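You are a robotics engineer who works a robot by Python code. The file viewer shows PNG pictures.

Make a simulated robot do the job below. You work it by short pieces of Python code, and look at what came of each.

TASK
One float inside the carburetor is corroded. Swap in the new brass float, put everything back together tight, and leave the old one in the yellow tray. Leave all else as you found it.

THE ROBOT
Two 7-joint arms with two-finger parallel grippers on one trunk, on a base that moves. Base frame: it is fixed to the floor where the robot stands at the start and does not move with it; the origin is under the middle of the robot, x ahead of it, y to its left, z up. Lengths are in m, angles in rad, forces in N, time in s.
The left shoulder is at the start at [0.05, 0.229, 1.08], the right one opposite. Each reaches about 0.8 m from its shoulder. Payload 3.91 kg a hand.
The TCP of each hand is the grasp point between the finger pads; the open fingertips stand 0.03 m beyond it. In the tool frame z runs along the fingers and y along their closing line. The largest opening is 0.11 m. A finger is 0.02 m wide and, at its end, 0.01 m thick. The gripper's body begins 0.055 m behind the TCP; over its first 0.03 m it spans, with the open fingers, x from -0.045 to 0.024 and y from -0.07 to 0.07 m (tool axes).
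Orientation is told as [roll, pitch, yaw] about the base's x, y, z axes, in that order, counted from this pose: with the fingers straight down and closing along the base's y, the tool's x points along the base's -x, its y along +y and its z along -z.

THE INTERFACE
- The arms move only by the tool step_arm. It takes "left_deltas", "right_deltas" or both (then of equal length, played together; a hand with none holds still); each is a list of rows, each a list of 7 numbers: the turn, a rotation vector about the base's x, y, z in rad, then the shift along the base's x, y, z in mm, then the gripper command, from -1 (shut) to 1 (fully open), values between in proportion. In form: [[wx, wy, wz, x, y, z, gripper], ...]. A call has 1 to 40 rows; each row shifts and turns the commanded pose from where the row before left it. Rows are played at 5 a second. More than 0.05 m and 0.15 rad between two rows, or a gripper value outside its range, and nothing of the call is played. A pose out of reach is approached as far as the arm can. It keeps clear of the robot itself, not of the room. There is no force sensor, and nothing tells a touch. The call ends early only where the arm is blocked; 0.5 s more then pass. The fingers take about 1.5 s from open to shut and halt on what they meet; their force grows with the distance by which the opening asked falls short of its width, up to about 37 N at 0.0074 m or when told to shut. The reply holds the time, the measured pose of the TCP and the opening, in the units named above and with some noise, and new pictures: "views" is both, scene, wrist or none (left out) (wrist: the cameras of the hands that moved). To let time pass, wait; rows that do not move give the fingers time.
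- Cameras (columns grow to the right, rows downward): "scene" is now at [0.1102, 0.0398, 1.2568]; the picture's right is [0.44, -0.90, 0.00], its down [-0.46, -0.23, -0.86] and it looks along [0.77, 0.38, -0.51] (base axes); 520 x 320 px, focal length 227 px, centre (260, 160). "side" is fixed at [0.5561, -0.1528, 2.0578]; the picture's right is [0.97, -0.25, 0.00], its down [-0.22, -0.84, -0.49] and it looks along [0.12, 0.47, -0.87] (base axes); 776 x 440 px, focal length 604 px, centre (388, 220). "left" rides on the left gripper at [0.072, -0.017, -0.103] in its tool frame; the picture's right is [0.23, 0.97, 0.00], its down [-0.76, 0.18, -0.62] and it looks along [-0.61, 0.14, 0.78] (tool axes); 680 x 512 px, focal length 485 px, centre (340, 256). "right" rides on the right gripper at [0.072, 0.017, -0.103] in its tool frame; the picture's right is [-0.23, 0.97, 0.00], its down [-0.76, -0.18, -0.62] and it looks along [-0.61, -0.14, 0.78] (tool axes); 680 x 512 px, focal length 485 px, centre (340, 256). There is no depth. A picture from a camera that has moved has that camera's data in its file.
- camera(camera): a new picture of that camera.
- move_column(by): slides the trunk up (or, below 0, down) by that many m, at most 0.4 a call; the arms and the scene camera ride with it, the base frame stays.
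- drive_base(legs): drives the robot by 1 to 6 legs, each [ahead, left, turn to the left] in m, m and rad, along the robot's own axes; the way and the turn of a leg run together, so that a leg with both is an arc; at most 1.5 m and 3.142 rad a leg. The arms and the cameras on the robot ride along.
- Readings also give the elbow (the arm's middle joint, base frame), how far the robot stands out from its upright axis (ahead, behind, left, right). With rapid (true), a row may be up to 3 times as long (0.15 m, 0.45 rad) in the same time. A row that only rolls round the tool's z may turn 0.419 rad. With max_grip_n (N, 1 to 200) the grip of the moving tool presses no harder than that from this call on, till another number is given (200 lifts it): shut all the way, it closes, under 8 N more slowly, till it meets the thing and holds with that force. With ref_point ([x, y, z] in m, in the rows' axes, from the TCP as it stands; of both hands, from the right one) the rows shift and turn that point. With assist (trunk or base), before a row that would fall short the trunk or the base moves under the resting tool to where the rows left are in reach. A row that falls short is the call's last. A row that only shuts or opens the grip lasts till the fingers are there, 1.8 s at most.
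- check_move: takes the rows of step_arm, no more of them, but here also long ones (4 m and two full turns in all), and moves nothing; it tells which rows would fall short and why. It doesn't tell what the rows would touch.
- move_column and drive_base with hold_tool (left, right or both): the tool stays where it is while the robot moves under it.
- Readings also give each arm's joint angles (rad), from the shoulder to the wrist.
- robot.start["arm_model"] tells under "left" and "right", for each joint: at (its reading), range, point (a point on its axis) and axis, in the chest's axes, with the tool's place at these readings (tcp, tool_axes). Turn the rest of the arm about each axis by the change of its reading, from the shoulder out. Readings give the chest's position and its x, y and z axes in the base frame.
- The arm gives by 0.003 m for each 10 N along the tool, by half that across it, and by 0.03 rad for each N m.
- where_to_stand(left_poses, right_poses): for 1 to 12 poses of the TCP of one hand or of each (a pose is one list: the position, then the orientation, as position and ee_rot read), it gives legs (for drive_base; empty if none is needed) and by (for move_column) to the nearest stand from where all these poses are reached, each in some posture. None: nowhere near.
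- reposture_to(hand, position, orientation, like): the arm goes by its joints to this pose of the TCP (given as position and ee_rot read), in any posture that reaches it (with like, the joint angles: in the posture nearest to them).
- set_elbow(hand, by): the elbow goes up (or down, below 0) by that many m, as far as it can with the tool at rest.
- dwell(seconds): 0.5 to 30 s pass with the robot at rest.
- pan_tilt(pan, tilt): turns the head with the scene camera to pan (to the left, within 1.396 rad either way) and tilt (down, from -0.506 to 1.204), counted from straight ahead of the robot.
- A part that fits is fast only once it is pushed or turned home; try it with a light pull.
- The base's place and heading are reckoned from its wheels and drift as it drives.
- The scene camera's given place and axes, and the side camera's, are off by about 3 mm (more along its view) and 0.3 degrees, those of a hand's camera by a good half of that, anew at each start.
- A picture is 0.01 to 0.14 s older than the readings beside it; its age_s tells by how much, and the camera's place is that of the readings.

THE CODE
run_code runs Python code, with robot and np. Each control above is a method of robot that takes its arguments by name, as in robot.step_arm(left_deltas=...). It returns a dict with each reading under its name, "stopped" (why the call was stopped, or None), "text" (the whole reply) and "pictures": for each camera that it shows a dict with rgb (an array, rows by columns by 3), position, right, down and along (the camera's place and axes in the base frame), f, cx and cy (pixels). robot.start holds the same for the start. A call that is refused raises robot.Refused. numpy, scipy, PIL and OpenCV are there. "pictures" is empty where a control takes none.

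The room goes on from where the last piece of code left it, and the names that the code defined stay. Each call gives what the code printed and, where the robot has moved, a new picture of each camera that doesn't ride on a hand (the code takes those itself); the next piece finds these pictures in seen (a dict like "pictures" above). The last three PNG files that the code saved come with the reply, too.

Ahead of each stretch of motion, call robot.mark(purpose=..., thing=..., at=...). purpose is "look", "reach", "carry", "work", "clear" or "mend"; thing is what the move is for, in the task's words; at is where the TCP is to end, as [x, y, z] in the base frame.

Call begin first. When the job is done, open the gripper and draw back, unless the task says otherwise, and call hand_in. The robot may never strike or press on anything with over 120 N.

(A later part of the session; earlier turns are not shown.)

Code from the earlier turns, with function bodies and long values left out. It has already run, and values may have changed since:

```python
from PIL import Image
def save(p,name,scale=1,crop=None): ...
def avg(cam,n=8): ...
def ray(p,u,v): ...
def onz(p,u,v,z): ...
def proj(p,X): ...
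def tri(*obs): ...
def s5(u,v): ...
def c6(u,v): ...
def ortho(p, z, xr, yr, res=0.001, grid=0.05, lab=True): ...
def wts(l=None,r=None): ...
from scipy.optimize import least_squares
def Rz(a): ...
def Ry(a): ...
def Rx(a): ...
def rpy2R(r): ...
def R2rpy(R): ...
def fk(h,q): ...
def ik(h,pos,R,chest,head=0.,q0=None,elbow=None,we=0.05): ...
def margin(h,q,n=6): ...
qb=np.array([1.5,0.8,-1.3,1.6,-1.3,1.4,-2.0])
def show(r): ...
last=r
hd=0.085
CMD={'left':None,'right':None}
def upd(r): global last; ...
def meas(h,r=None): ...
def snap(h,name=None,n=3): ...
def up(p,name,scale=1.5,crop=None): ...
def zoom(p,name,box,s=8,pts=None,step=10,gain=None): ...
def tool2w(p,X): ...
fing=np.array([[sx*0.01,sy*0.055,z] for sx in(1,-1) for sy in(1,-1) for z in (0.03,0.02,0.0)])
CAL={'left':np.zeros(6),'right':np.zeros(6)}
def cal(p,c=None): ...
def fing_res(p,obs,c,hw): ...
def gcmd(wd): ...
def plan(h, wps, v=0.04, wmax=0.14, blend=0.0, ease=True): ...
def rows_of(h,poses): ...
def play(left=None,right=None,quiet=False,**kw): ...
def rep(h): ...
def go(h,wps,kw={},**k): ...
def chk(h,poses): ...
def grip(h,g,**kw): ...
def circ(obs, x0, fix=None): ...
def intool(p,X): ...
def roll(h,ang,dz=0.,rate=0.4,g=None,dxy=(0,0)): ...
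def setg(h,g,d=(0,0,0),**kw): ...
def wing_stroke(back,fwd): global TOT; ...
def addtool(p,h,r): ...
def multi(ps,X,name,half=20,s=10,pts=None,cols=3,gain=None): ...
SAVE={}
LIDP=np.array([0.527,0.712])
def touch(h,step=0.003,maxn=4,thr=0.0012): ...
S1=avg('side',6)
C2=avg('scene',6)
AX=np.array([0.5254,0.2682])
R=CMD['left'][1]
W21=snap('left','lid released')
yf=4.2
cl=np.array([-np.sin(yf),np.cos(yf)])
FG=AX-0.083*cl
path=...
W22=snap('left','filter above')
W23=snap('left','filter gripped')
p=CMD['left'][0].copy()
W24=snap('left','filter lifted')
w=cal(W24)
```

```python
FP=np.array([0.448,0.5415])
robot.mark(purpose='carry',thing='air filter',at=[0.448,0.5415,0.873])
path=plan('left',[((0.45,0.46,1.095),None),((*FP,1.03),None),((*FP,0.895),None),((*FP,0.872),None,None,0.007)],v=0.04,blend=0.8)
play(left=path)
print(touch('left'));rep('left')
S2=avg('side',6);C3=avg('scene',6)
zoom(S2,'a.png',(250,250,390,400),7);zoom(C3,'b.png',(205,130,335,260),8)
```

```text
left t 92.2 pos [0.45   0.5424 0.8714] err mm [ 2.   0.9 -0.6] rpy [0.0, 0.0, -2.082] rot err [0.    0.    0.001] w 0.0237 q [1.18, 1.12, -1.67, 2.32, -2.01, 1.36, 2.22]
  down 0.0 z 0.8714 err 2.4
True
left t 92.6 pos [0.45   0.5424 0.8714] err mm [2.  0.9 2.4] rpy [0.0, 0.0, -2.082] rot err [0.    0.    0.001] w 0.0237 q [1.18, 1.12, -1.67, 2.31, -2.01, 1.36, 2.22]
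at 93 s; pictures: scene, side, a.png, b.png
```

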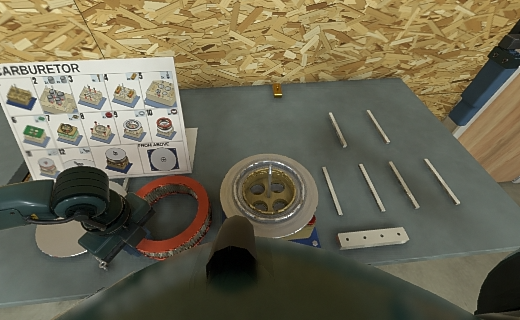

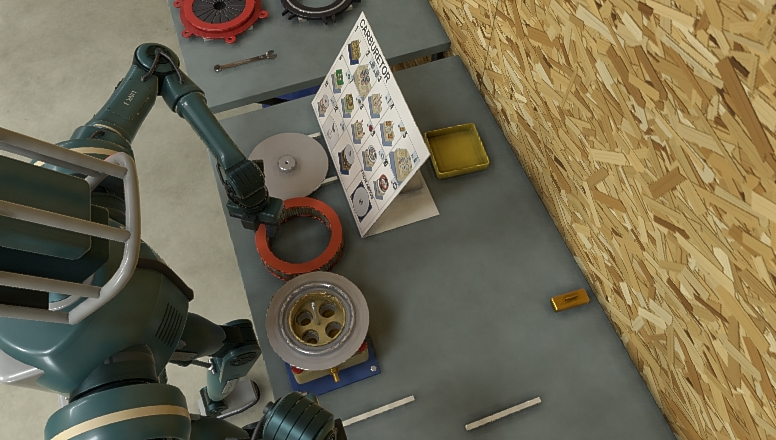

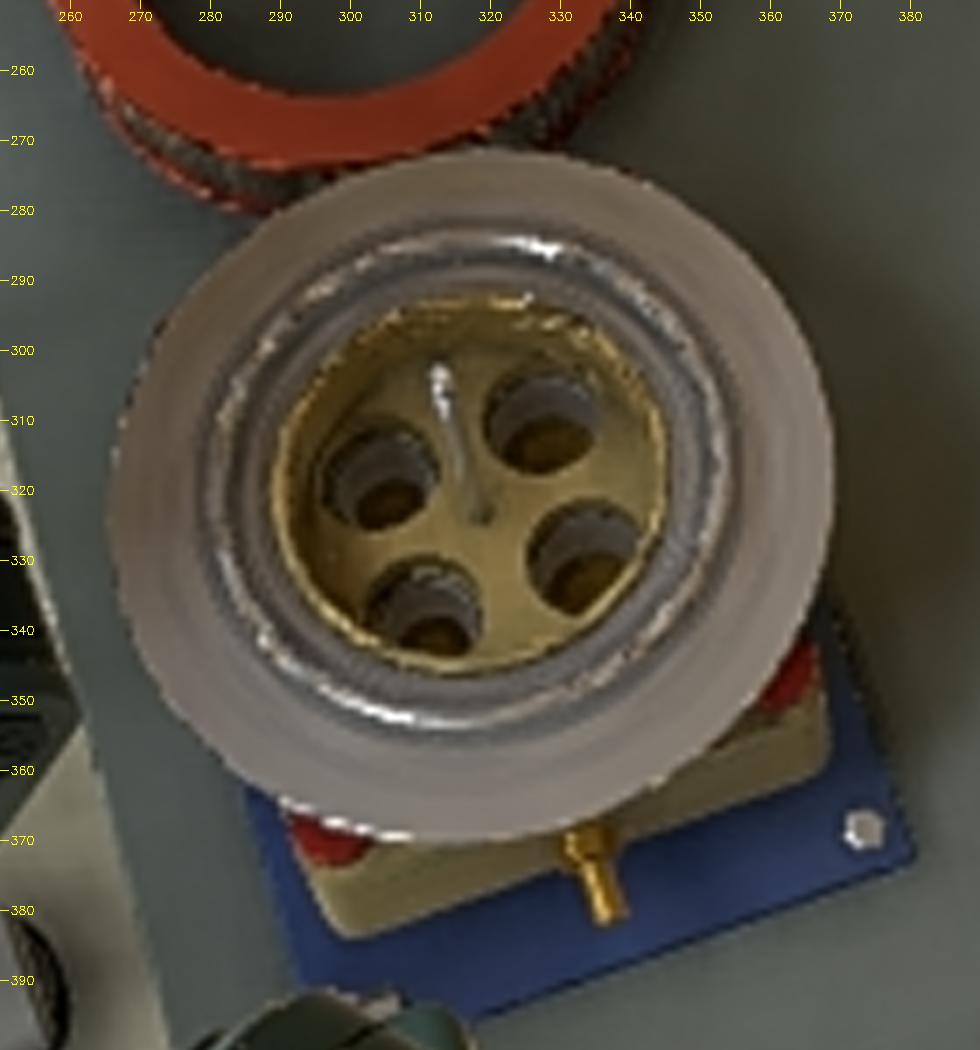

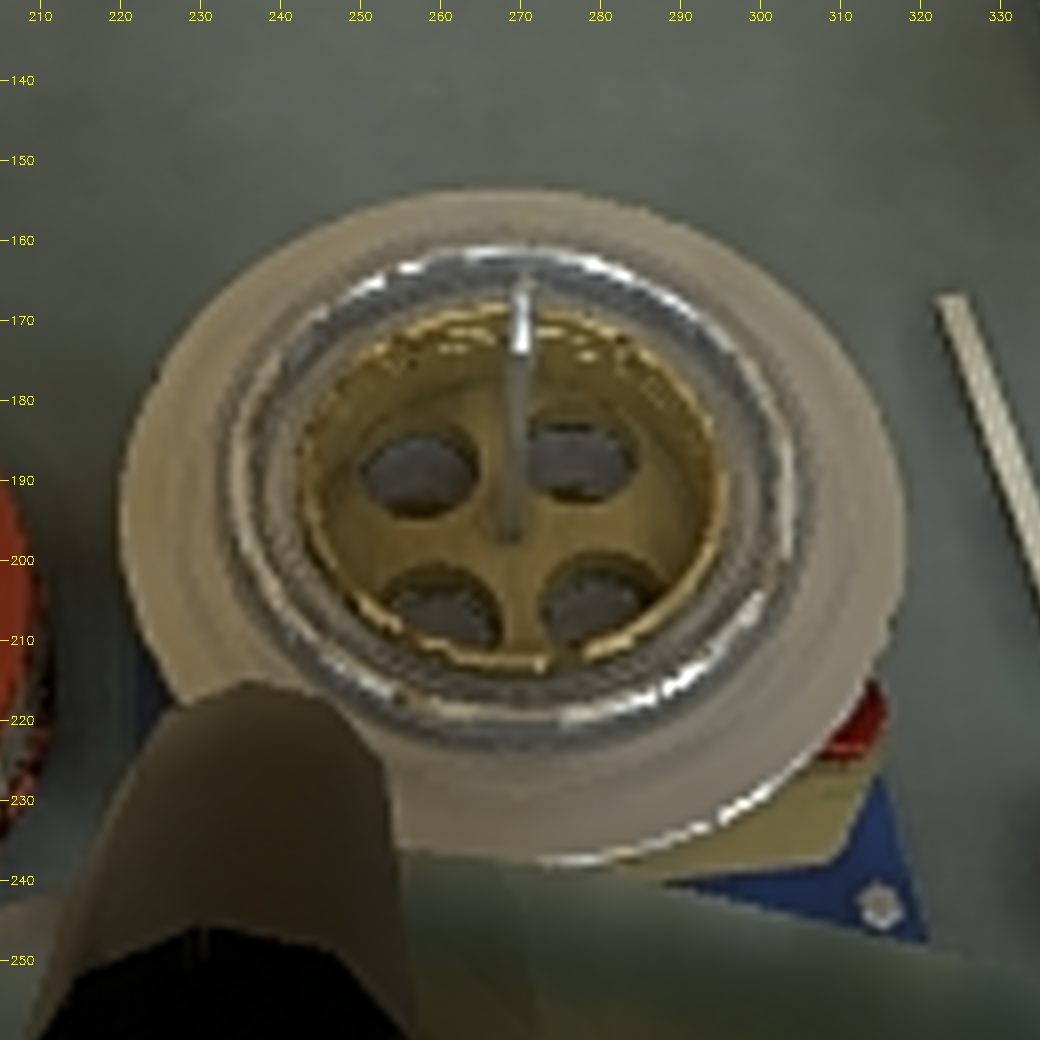

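```python
robot.mark(purpose='clear',thing='air filter',at=[0.43,0.60,1.05])
R=CMD['left'][1]
play(left=[[np.array([*FP,0.8716]),R,-1],[np.array([*FP,0.8716]),R,gcmd(0.046)]],max_grip_n=200)
W25=snap('left','filter released');SAVE['filter']=dict(p=np.array([*FP,0.8716]),R=R.copy(),pic=W25,m=meas('left'))
go('left',[((*FP,0.93),None,None,0.03),((0.44,0.62,1.06),None)],blend=0.7)
ch=np.array(last['chest position'])
tgt=np.array([0.4574,0.266,1.08])
q,ep,er,pts=ik('right',tgt,rpy2R([0,0,-1.55]),ch,0.085,q0=qb,elbow=[0.5,-0.05,1.22]);print(q,ep,er,pts[3])
qR=q;q0=np.array(last['right_joint angles'])
for s in np.linspace(0,1,11):
    p,R,pts=fk('right',q0+(q-q0)*s);print(round(s,1),Rz(hd)@p+ch,(Rz(hd)@R)[:,2],Rz(hd)@pts[3]+ch)
```

```text
left t 93.5 pos [0.4507 0.5427 0.871 ] err mm [ 2.7  1.2 -0.6] rpy [0.0, 0.0, -2.082] rot err [0.    0.    0.001] w 0.0459 q [1.18, 1.12, -1.67, 2.31, -2.01, 1.36, 2.22]
left t 95.5 pos [0.441  0.6203 1.0594] err mm [ 1.   0.3 -0.6] rpy [0.002, -0.002, -2.083] rot err [-0.003 -0.001  0.   ] w 0.0459 q [1.51, 1.46, -1.3, 2.38, -1.43, 1.72, 1.91]
[ 1.6652  0.4269 -1.3976  2.2266 -1.3721  1.6851  0.312 ] 1.1445672269749302e-06 6.0502098695990024e-06 [ 0.5362 -0.0216  1.2319]
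0.0 [ 0.4918 -0.0121  1.1905] [ 0.0014  0.     -1.    ] [ 0.2681 -0.2101  1.3445]
0.1 [ 0.4924 -0.0237  1.1703] [ 0.0081  0.1304 -0.9914] [ 0.2603 -0.231   1.2965]
0.2 [ 0.4965 -0.0184  1.1474] [ 0.0019  0.2531 -0.9674] [ 0.267  -0.2421  1.2473]
0.3 [0.5034 0.0029 1.1266] [-0.0213  0.3556 -0.9344] [ 0.2879 -0.2429  1.2022]
0.4 [0.5105 0.0374 1.1113] [-0.0612  0.4266 -0.9023] [ 0.3208 -0.2338  1.1657]
0.5 [0.5143 0.081  1.1026] [-0.111   0.4575 -0.8823] [ 0.3621 -0.2151  1.1416]
0.6 [0.5122 0.1287 1.0994] [-0.1579  0.4432 -0.8824] [ 0.4075 -0.1879  1.1321]
0.7 [0.5031 0.1752 1.0985] [-0.1851  0.3837 -0.9047] [ 0.452  -0.1535  1.1381]
0.8 [0.4882 0.2158 1.0964] [-0.1753  0.2835 -0.9428] [ 0.4908 -0.1132  1.1585]
0.9 [0.4713 0.2469 1.0905] [-0.1152  0.1515 -0.9817] [ 0.5198 -0.0687  1.191 ]
1.0 [0.4574 0.266  1.08  ] [-0.  0. -1.] [ 0.5362 -0.0216  1.2319]
at 95 s; pictures: scene, side
```

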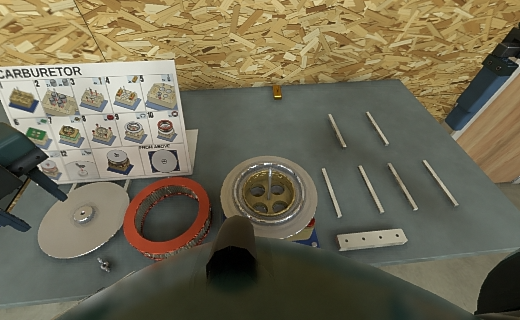

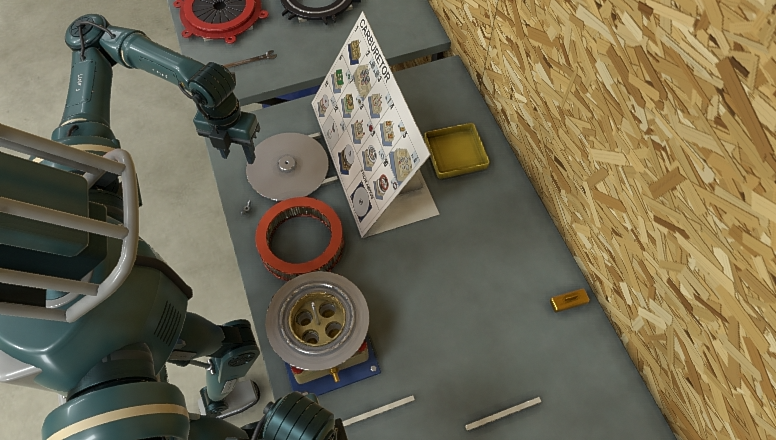

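```python
robot.mark(purpose='reach',thing='air cleaner base ring',at=[0.457,0.268,0.976])
r=upd(robot.reposture_to(hand='right',position=tgt.tolist(),orientation=[0,0,-1.55],like=qR.tolist()))
CMD['right']=[tgt.copy(),rpy2R([0,0,-1.55]),1.0];rep('right')
V1=snap('right','ring hover',5);save(V1,'a.png',2)
uv=proj(V1,tool2w(V1,fing));print(np.c_[fing,uv][::3])
Image.fromarray(np.hstack([zoom(V1,None,(135,170,205,260),9,uv),zoom(V1,None,(495,90,565,180),9,uv)])).save('b.png')
```

```text
right t 99.2 pos [0.4578 0.2673 1.0806] err mm [0.4 1.3 0.6] rpy [-0.003, 0.001, -1.549] rot err [0.001 0.003 0.001] w 0.1099 q [1.66, 0.43, -1.38, 2.22, -1.36, 1.7, 0.32]
[[  0.01     0.055    0.03   523.0646 101.1424]
 [  0.01    -0.055    0.03   158.6992 180.6897]
 [ -0.01     0.055    0.03   523.0666 164.2203]
 [ -0.01    -0.055    0.03   185.9177 231.6852]]
at 99 s; pictures: scene, side, a.png, b.png
```

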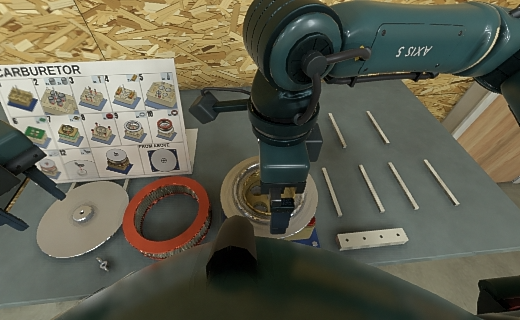

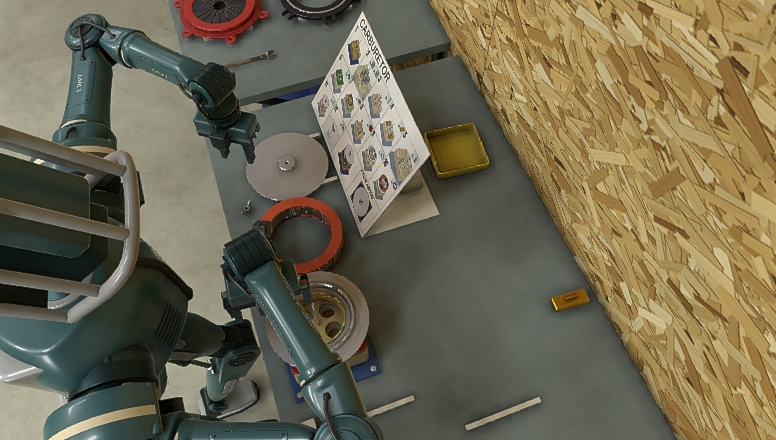

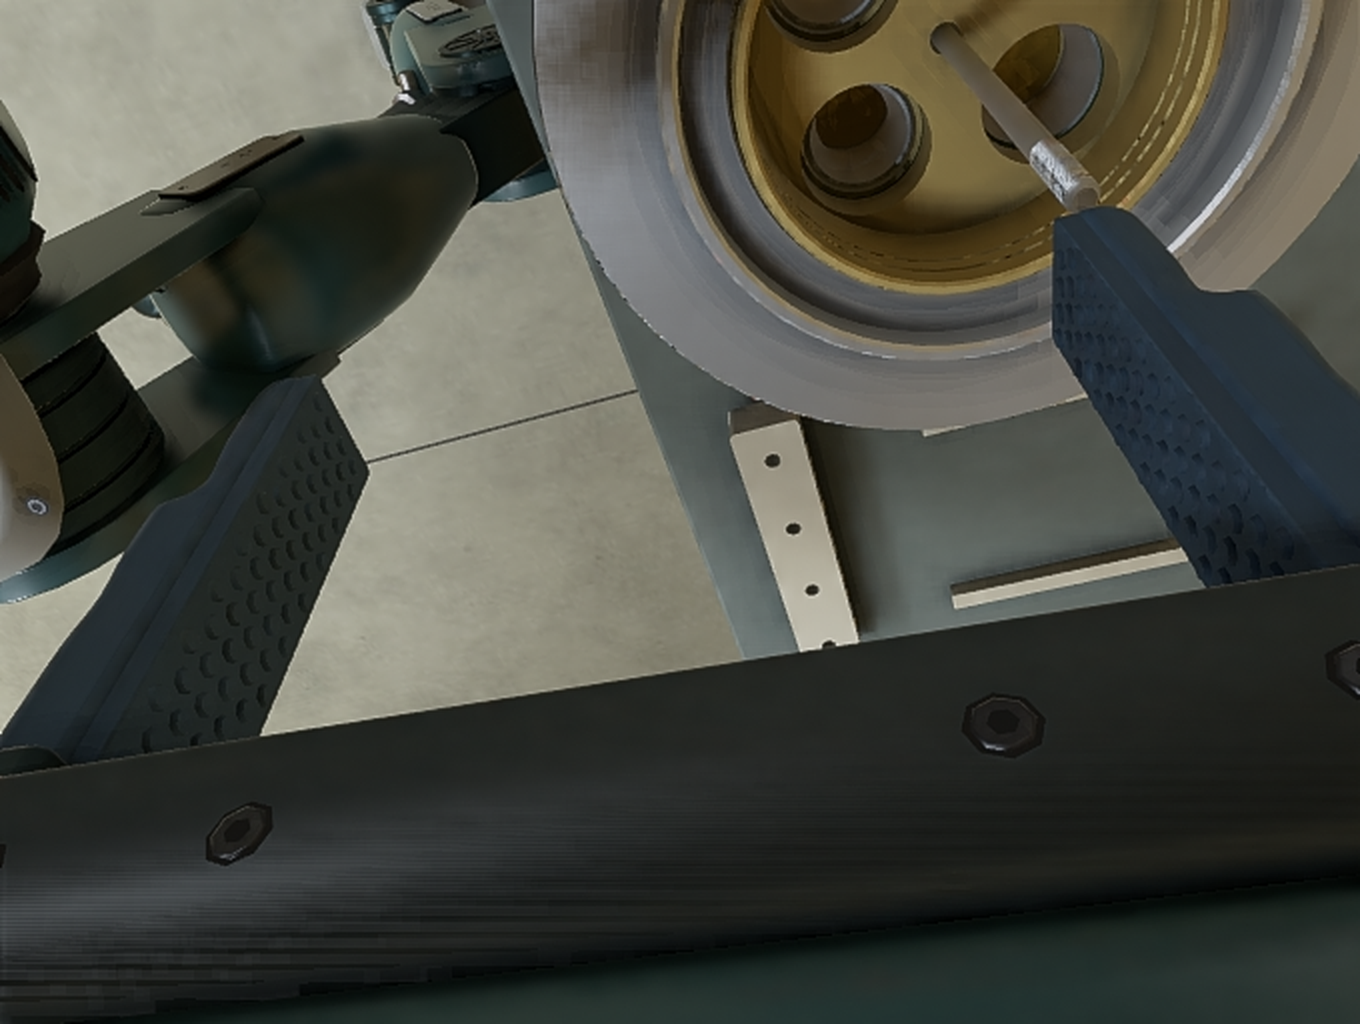

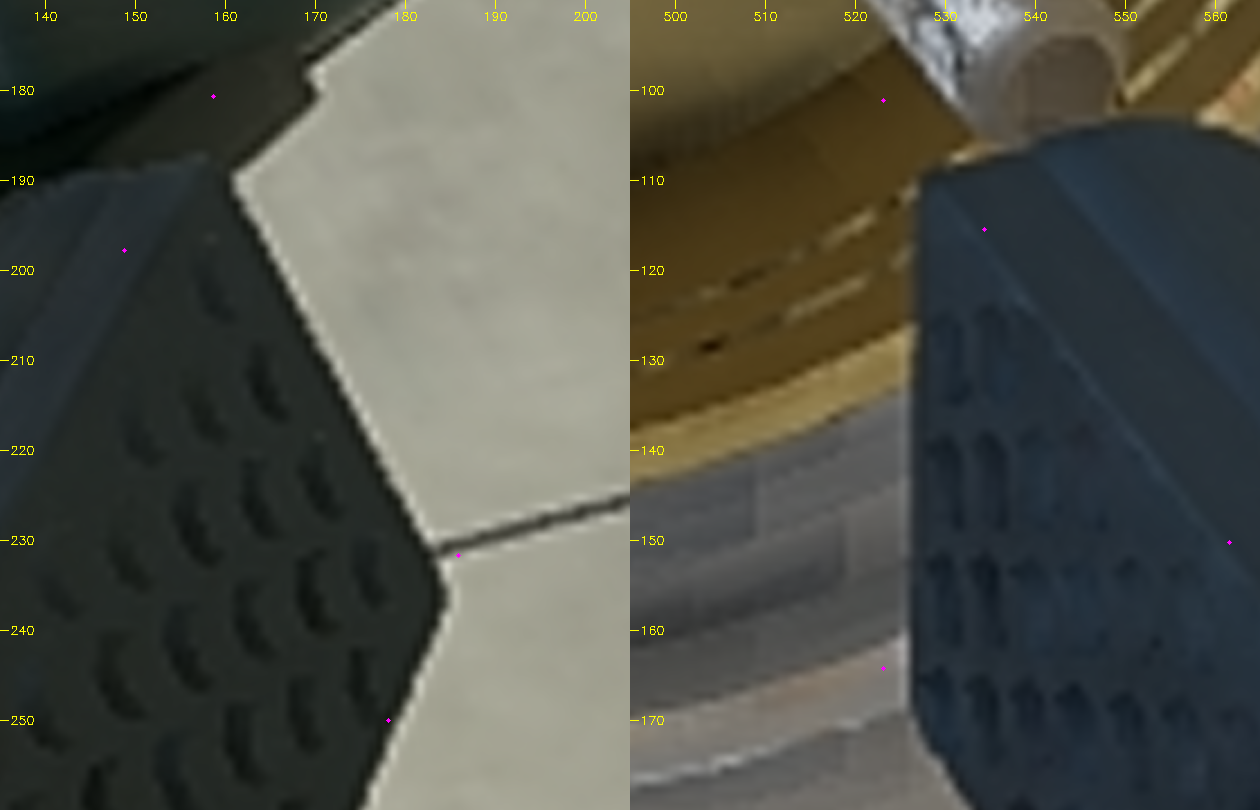

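```python
FR=[(1,-1,158.8,187.2),(-1,-1,185,236),(1,1,526.7,109.2),(-1,1,526,169)]
s=least_squares(lambda x:np.r_[fing_res(V1,FR,x[:6],x[6])/0.6,x[:3]/0.0017,x[3:6]/0.003],np.r_[np.zeros(6),0.01])
print(s.x*1000,s.fun[:8]*0.6);CAL['right']=s.x[:6]
v1=cal(V1)
print('stud top',tri((v1,542.3,99.5),(cal(W24),537.5,172),(cal(W22),595.5,242)))
print('stud foot',tri((v1,473,19.5),(cal(W22),507.3,112),(cal(W23),537.5,162.5)))
zoom(V1,'a.png',(255,0,455,200),6)
zoom(V1,'b.png',(440,100,530,225),9)
zoom(V1,'c.png',(560,0,680,150),7)
```

```text
[ 0.6538 -0.2756  2.4037  0.8748  0.6833 -2.1369  9.4986] [ 0.163   0.2136 -0.0276 -0.0265 -0.2167 -0.2545  0.0865  0.0202]
stud top (array([0.525 , 0.2676, 1.0229]), [0.0007, 0.0006, 0.0003])
stud foot (array([0.5256, 0.267 , 0.9138]), [0.0003, 0.0006, 0.0004])
at 99 s; pictures: a.png, b.png, c.png
```

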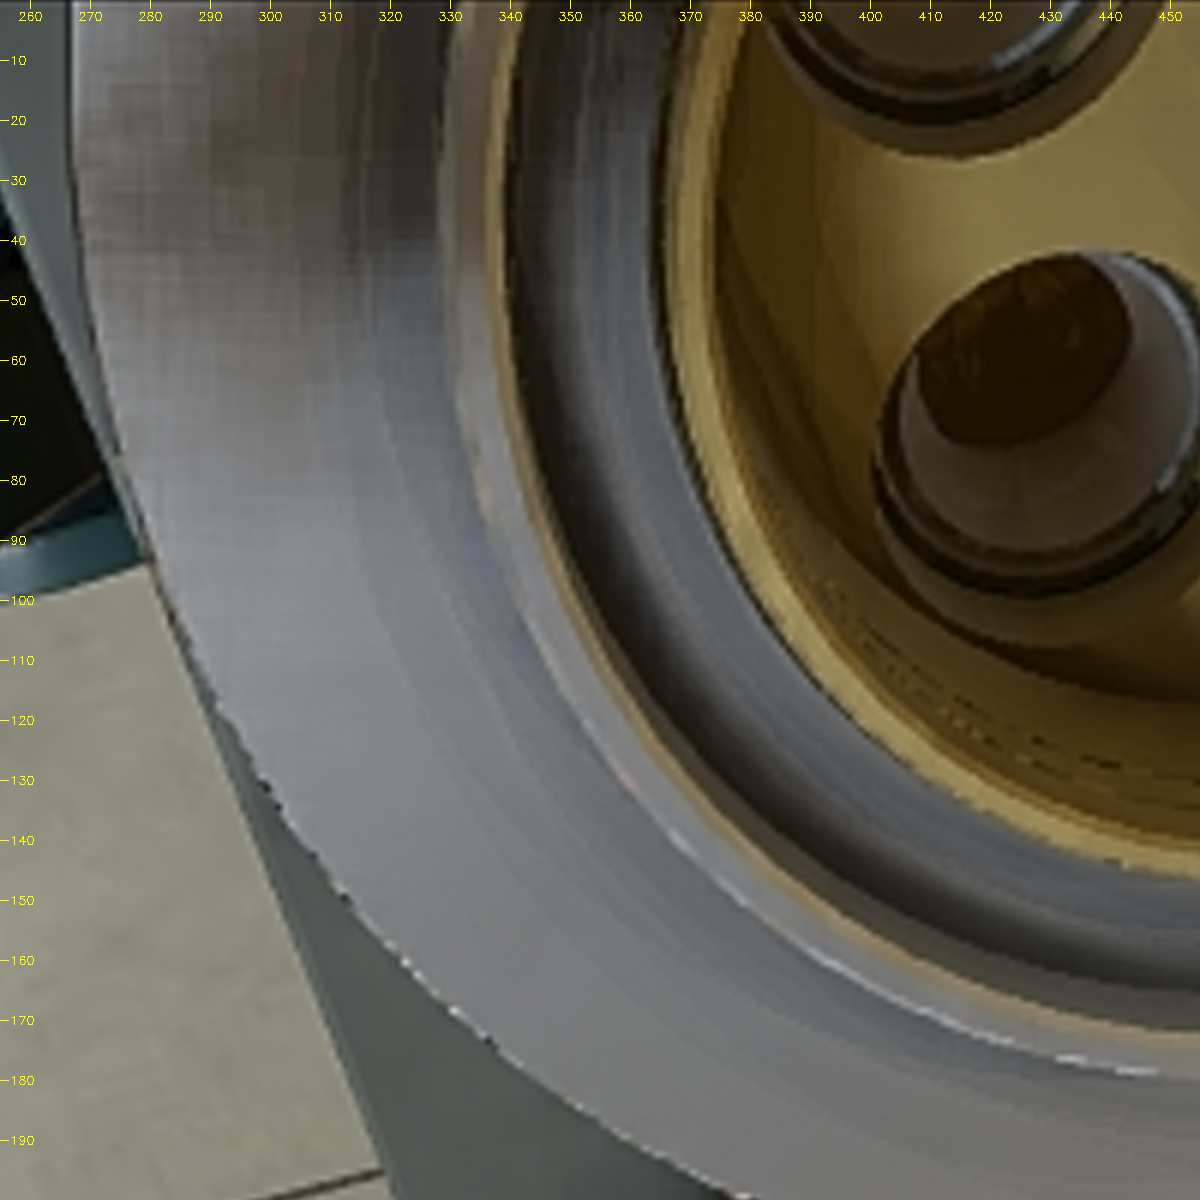

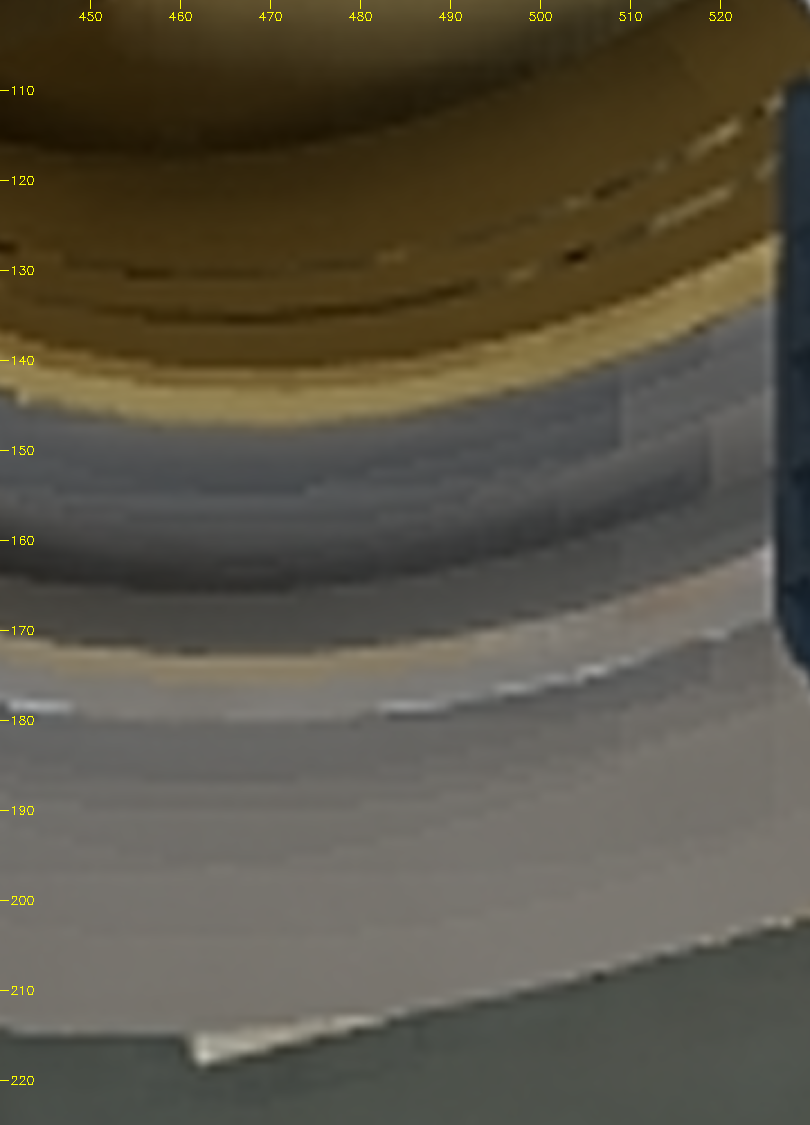

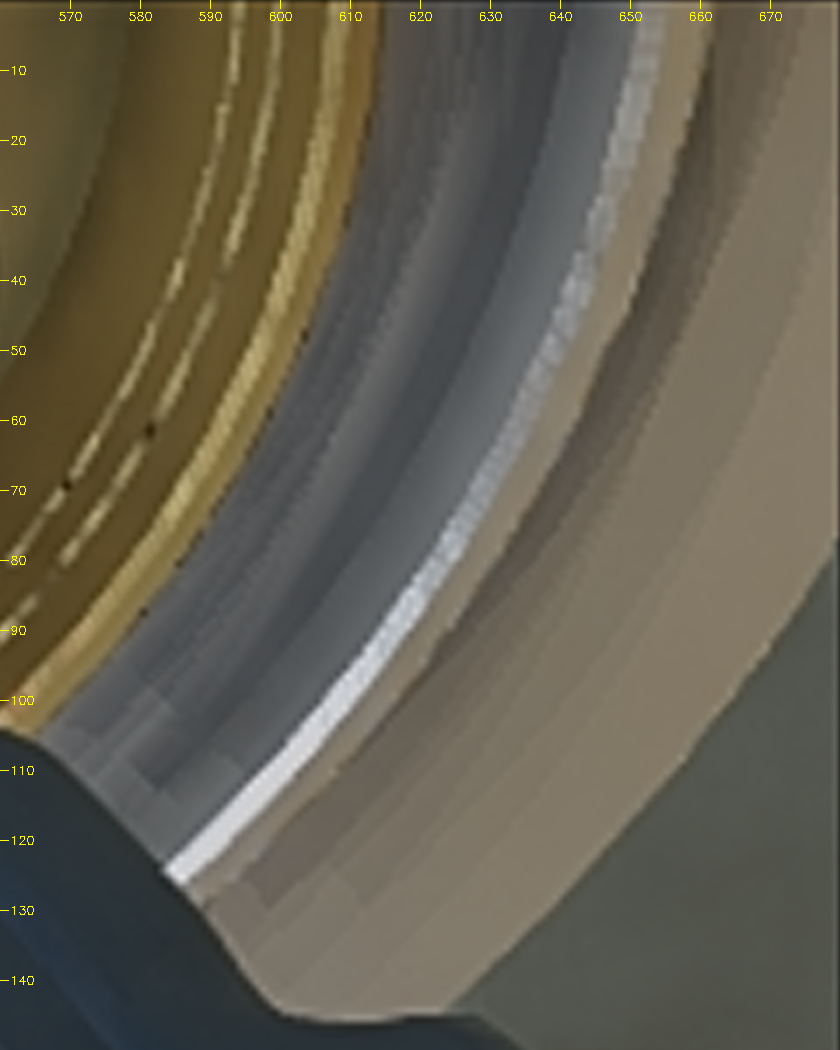

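```python
A0=(0.5253,0.2674)
E={'collar out':[(369,3),(365.8,35),(369,66),(382,103),(400,124.5),(440,143.5),(467,147),(500,142),(520,134.5),(580.5,88),(598.5,59),(610,28),(614.5,3)],
   'collar in':[(378.5,3),(374,35),(377,63),(390,97),(440,135.5),(467,140.5),(500,135),(520,128.5),(575,83),(592,53),(602,25),(605.5,3)],
   'lip in':[(342,3),(339,35),(342,66),(358,109),(390,147),(440,170.5),(467,172.5),(500,168.5),(520,163),(600,106),(626,70),(642,35),(650,3)],
   'lip out':[(330.5,3),(328,35),(332,69),(349,117),(380,151),(430,176.5),(467,180),(500,176.5),(520,170.5),(607,111),(635,72),(654,35),(662,3)],
   'lip foot':[(440,163.5),(467,165.5),(500,161),(520,155),(590,106),(615,70),(632,35),(640.5,3)],
   'rim':[(267,10),(269,45),(274,72),(300,132),(336,173),(375,198),(445,214.7),(500,210),(525,202.5),(630,138),(657,109),(678,79)]}
for k,pts in E.items():
    print(k,circ([(v1,pts)],(*A0,0.95,0.06),fix=[0,1]))
```

```text
collar out (array([0.5253, 0.2674, 0.9443, 0.0553]), 0.355)
collar in (array([0.5253, 0.2674, 0.9449, 0.0511]), 0.299)
lip in (array([0.5253, 0.2674, 0.9506, 0.0669]), 0.338)
lip out (array([0.5253, 0.2674, 0.9501, 0.0719]), 0.348)
lip foot (array([0.5253, 0.2674, 0.9456, 0.0655]), 0.216)
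rim (array([0.5253, 0.2674, 0.9413, 0.1   ]), 0.116)
at 99 s; pictures: none, as the robot has not moved
```

```python
t=np.radians(14);Rr=Ry(-t)@rpy2R([0,0,-np.pi/2]);f=Rr[:,2]
RG=np.array([0.4363,0.2674,0.969])
path=plan('right',[(RG-0.05*f,Rr,gcmd(0.046)),(RG-0.016*f,Rr,None,0.02)],v=0.03,blend=0.5)
print(chk('right',path+[[RG,Rr,0]]))
```

```text
every row is in reach
at 99 s; pictures: scene, side
```

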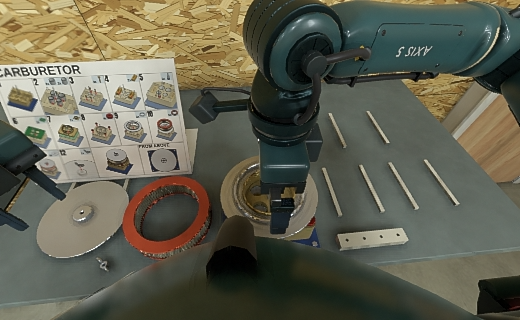

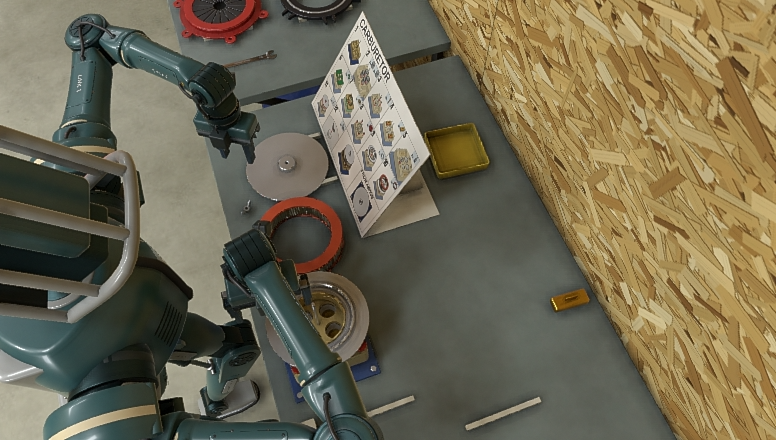

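```python
play(right=path)
V2=snap('right','ring near',4);v2=cal(V2)
def ringpts(c,r,z,n=120): 
    a=np.linspace(0,2*np.pi,n,endpoint=False);return np.c_[c[0]+r*np.cos(a),c[1]+r*np.sin(a),np.full(n,z)]
pts=np.vstack([ringpts(A0,r,z) for r,z in[(0.0553,0.9443),(0.0669,0.9506),(0.0719,0.9501),(0.1,0.9413)]])
zoom(V2,'a.png',(200,0,680,360),2.8,proj(v2,pts),step=20)
```

```text
right t 100.7 pos [0.4307 0.2692 0.9854] err mm [-1.7  1.8  0.9] rpy [0.244, 0.001, -1.572] rot err [ 0.001  0.    -0.001] w 0.0465 q [1.57, 0.3, -1.69, 2.42, -1.86, 1.64, 0.64]
at 101 s; pictures: scene, side, a.png
```

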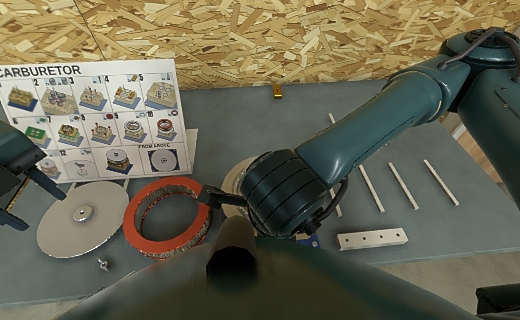

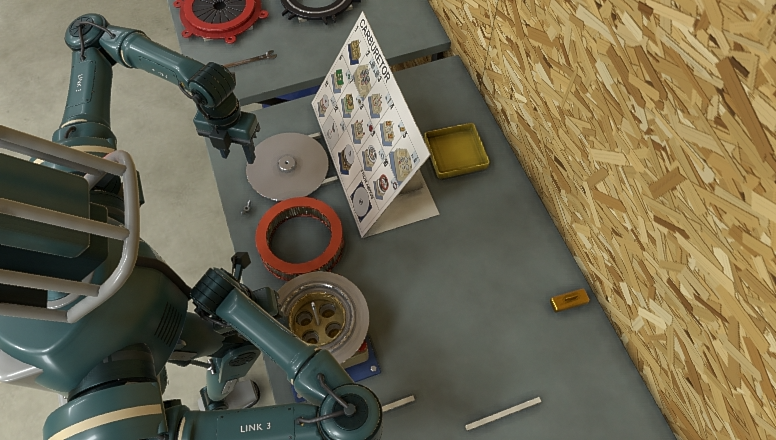

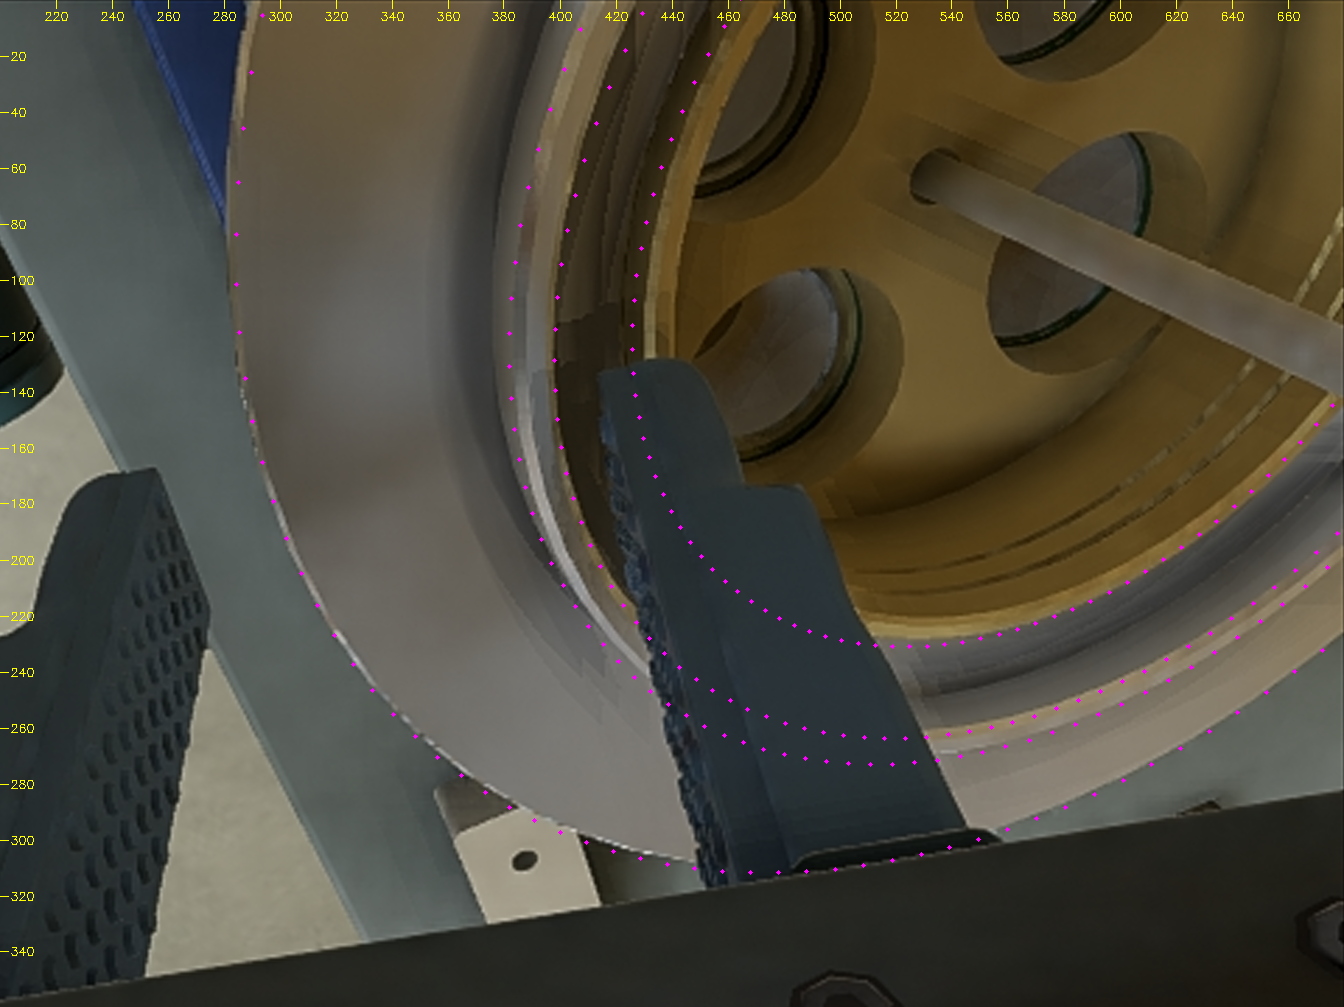

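```python
go('right',[(RG+[0.0012,-0.0005,-0.0008],Rr,None,0.008)])
grip('right',-1)
V3=snap('right','ring gripped',4)
SAVE['ring_on']=dict(p=CMD['right'][0].copy(),R=CMD['right'][1].copy(),m=meas('right'),pic=V3)
robot.mark(purpose='carry',thing='air cleaner base ring',at=[0.76,-0.043,0.86])
p=CMD['right'][0].copy()
go('right',[(p+[0,0,0.03],None,None,0.008)])
V4=snap('right','ring lifted',4)
save(V3,'a.png',1.5);save(V4,'b.png',1.5)
```

```text
right t 101.8 pos [0.4346 0.2677 0.9721] err mm [-2.9  0.8  3.9] rpy [0.247, 0.0, -1.566] rot err [ 0.    -0.003  0.005] w 0.0458 q [1.57, 0.31, -1.73, 2.41, -1.9, 1.61, 0.62]
right t 102.6 pos [0.4369 0.2683 0.9716] err mm [-0.6  1.4  3.4] rpy [0.252, 0.0, -1.564] rot err [ 0.    -0.008  0.007] w 0.0326 q [1.57, 0.31, -1.73, 2.41, -1.9, 1.61, 0.62]
right t 104.2 pos [0.4374 0.2675 0.9978] err mm [-0.1  0.6 -0.4] rpy [0.241, 0.004, -1.57] rot err [0.004 0.003 0.001] w 0.0328 q [1.61, 0.33, -1.65, 2.42, -1.79, 1.63, 0.61]
at 104 s; pictures: scene, side, a.png, b.png
```

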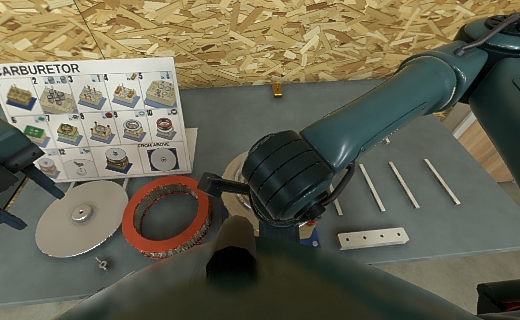

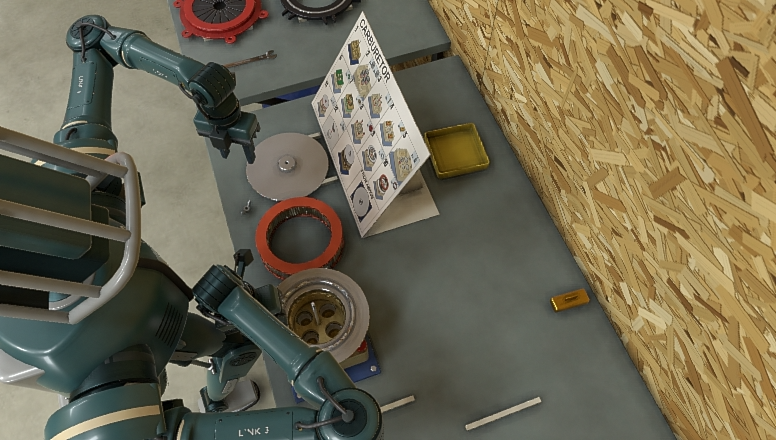

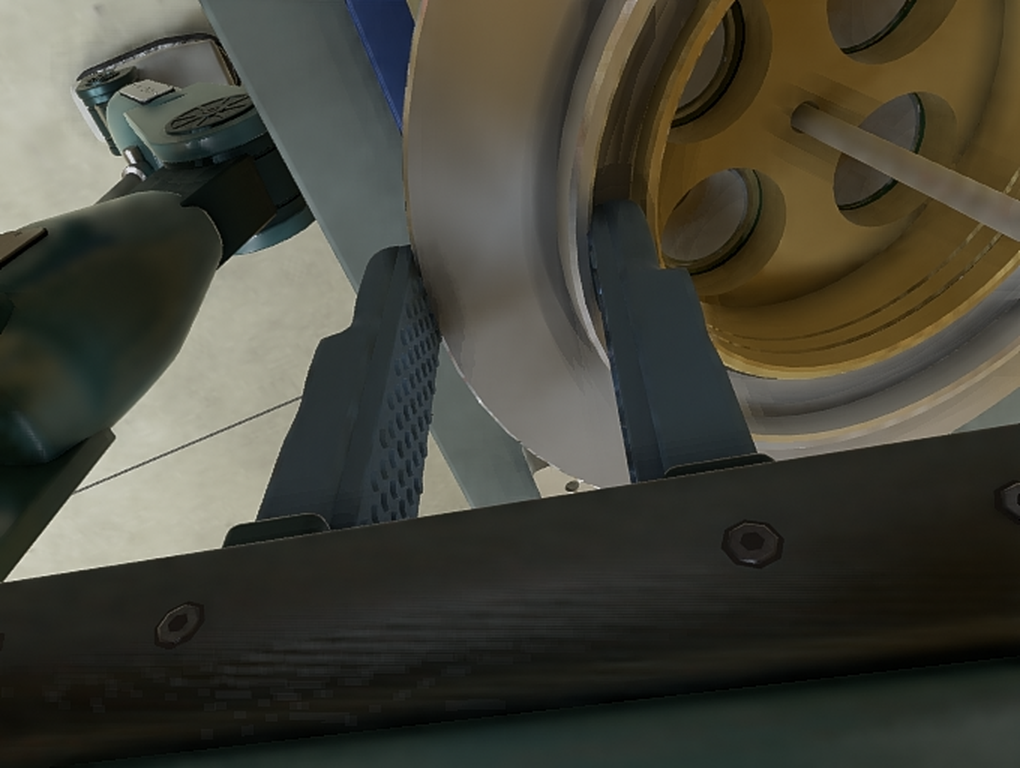

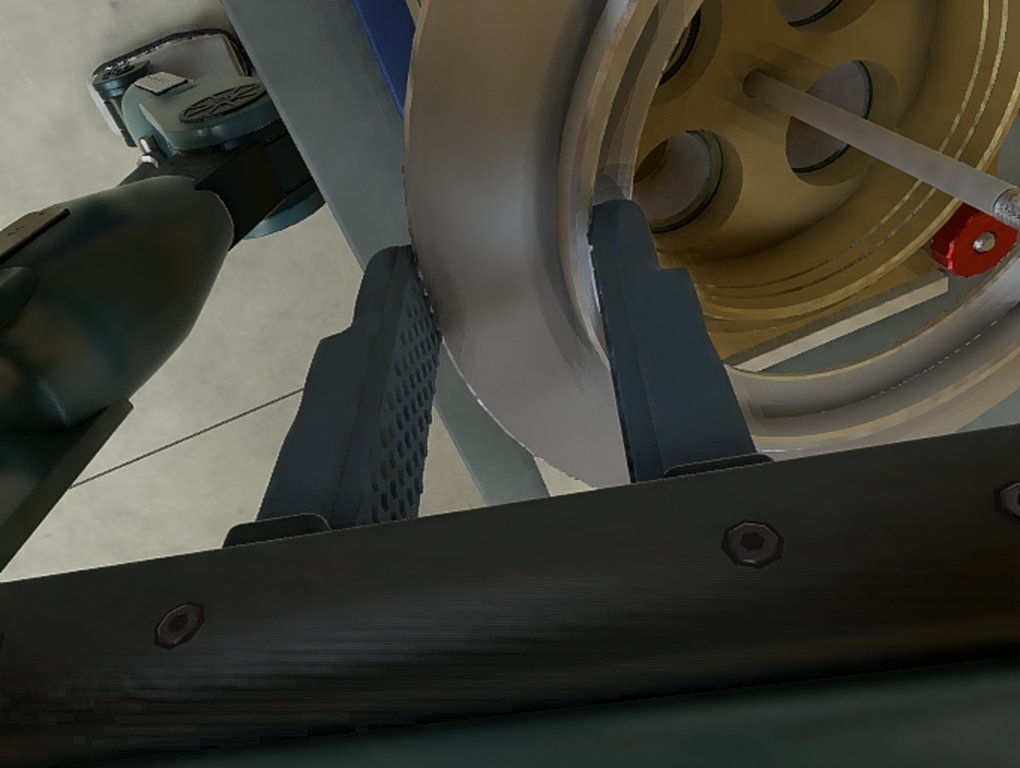

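```python
RP=np.array([0.755,-0.042])
p=CMD['right'][0].copy()
path=plan('right',[((p[0],p[1],1.085),None,None,0.025),((0.50,0.17,1.09),None),((0.66,0.0,1.02),None),((*RP,0.93),None),((*RP,0.882),None),((*RP,0.8605),None,None,0.007)],v=0.035,blend=0.5)
print(len(path),chk('right',path))
play(right=path)
print(touch('right'));rep('right')
V5=snap('right','ring down',3);save(V5,'a.png',1.5)
S3=avg('side',6);C4=avg('scene',6)
zoom(S3,'b.png',(250,250,390,400),7);zoom(C4,'c.png',(205,130,335,260),8)
```

```text
24 every row is in reach
right t 109.4 pos [ 0.7549 -0.0421  0.8625] err mm [-0.1 -0.1  2. ] rpy [0.243, 0.002, -1.571] rot err [ 0.002  0.001 -0.   ] w 0.0329 q [1.25, 0.95, -1.57, 1.34, -1.82, 1.06, -1.03]
  down 1.4 z 0.8611 err 3.6
True
right t 109.8 pos [ 0.7549 -0.0417  0.8611] err mm [-0.1  0.3  3.6] rpy [0.25, 0.0, -1.57] rot err [ 0.    -0.006  0.001] w 0.0329 q [1.25, 0.95, -1.57, 1.33, -1.83, 1.05, -1.03]
at 110 s; pictures: scene, side, a.png, b.png, c.png
```

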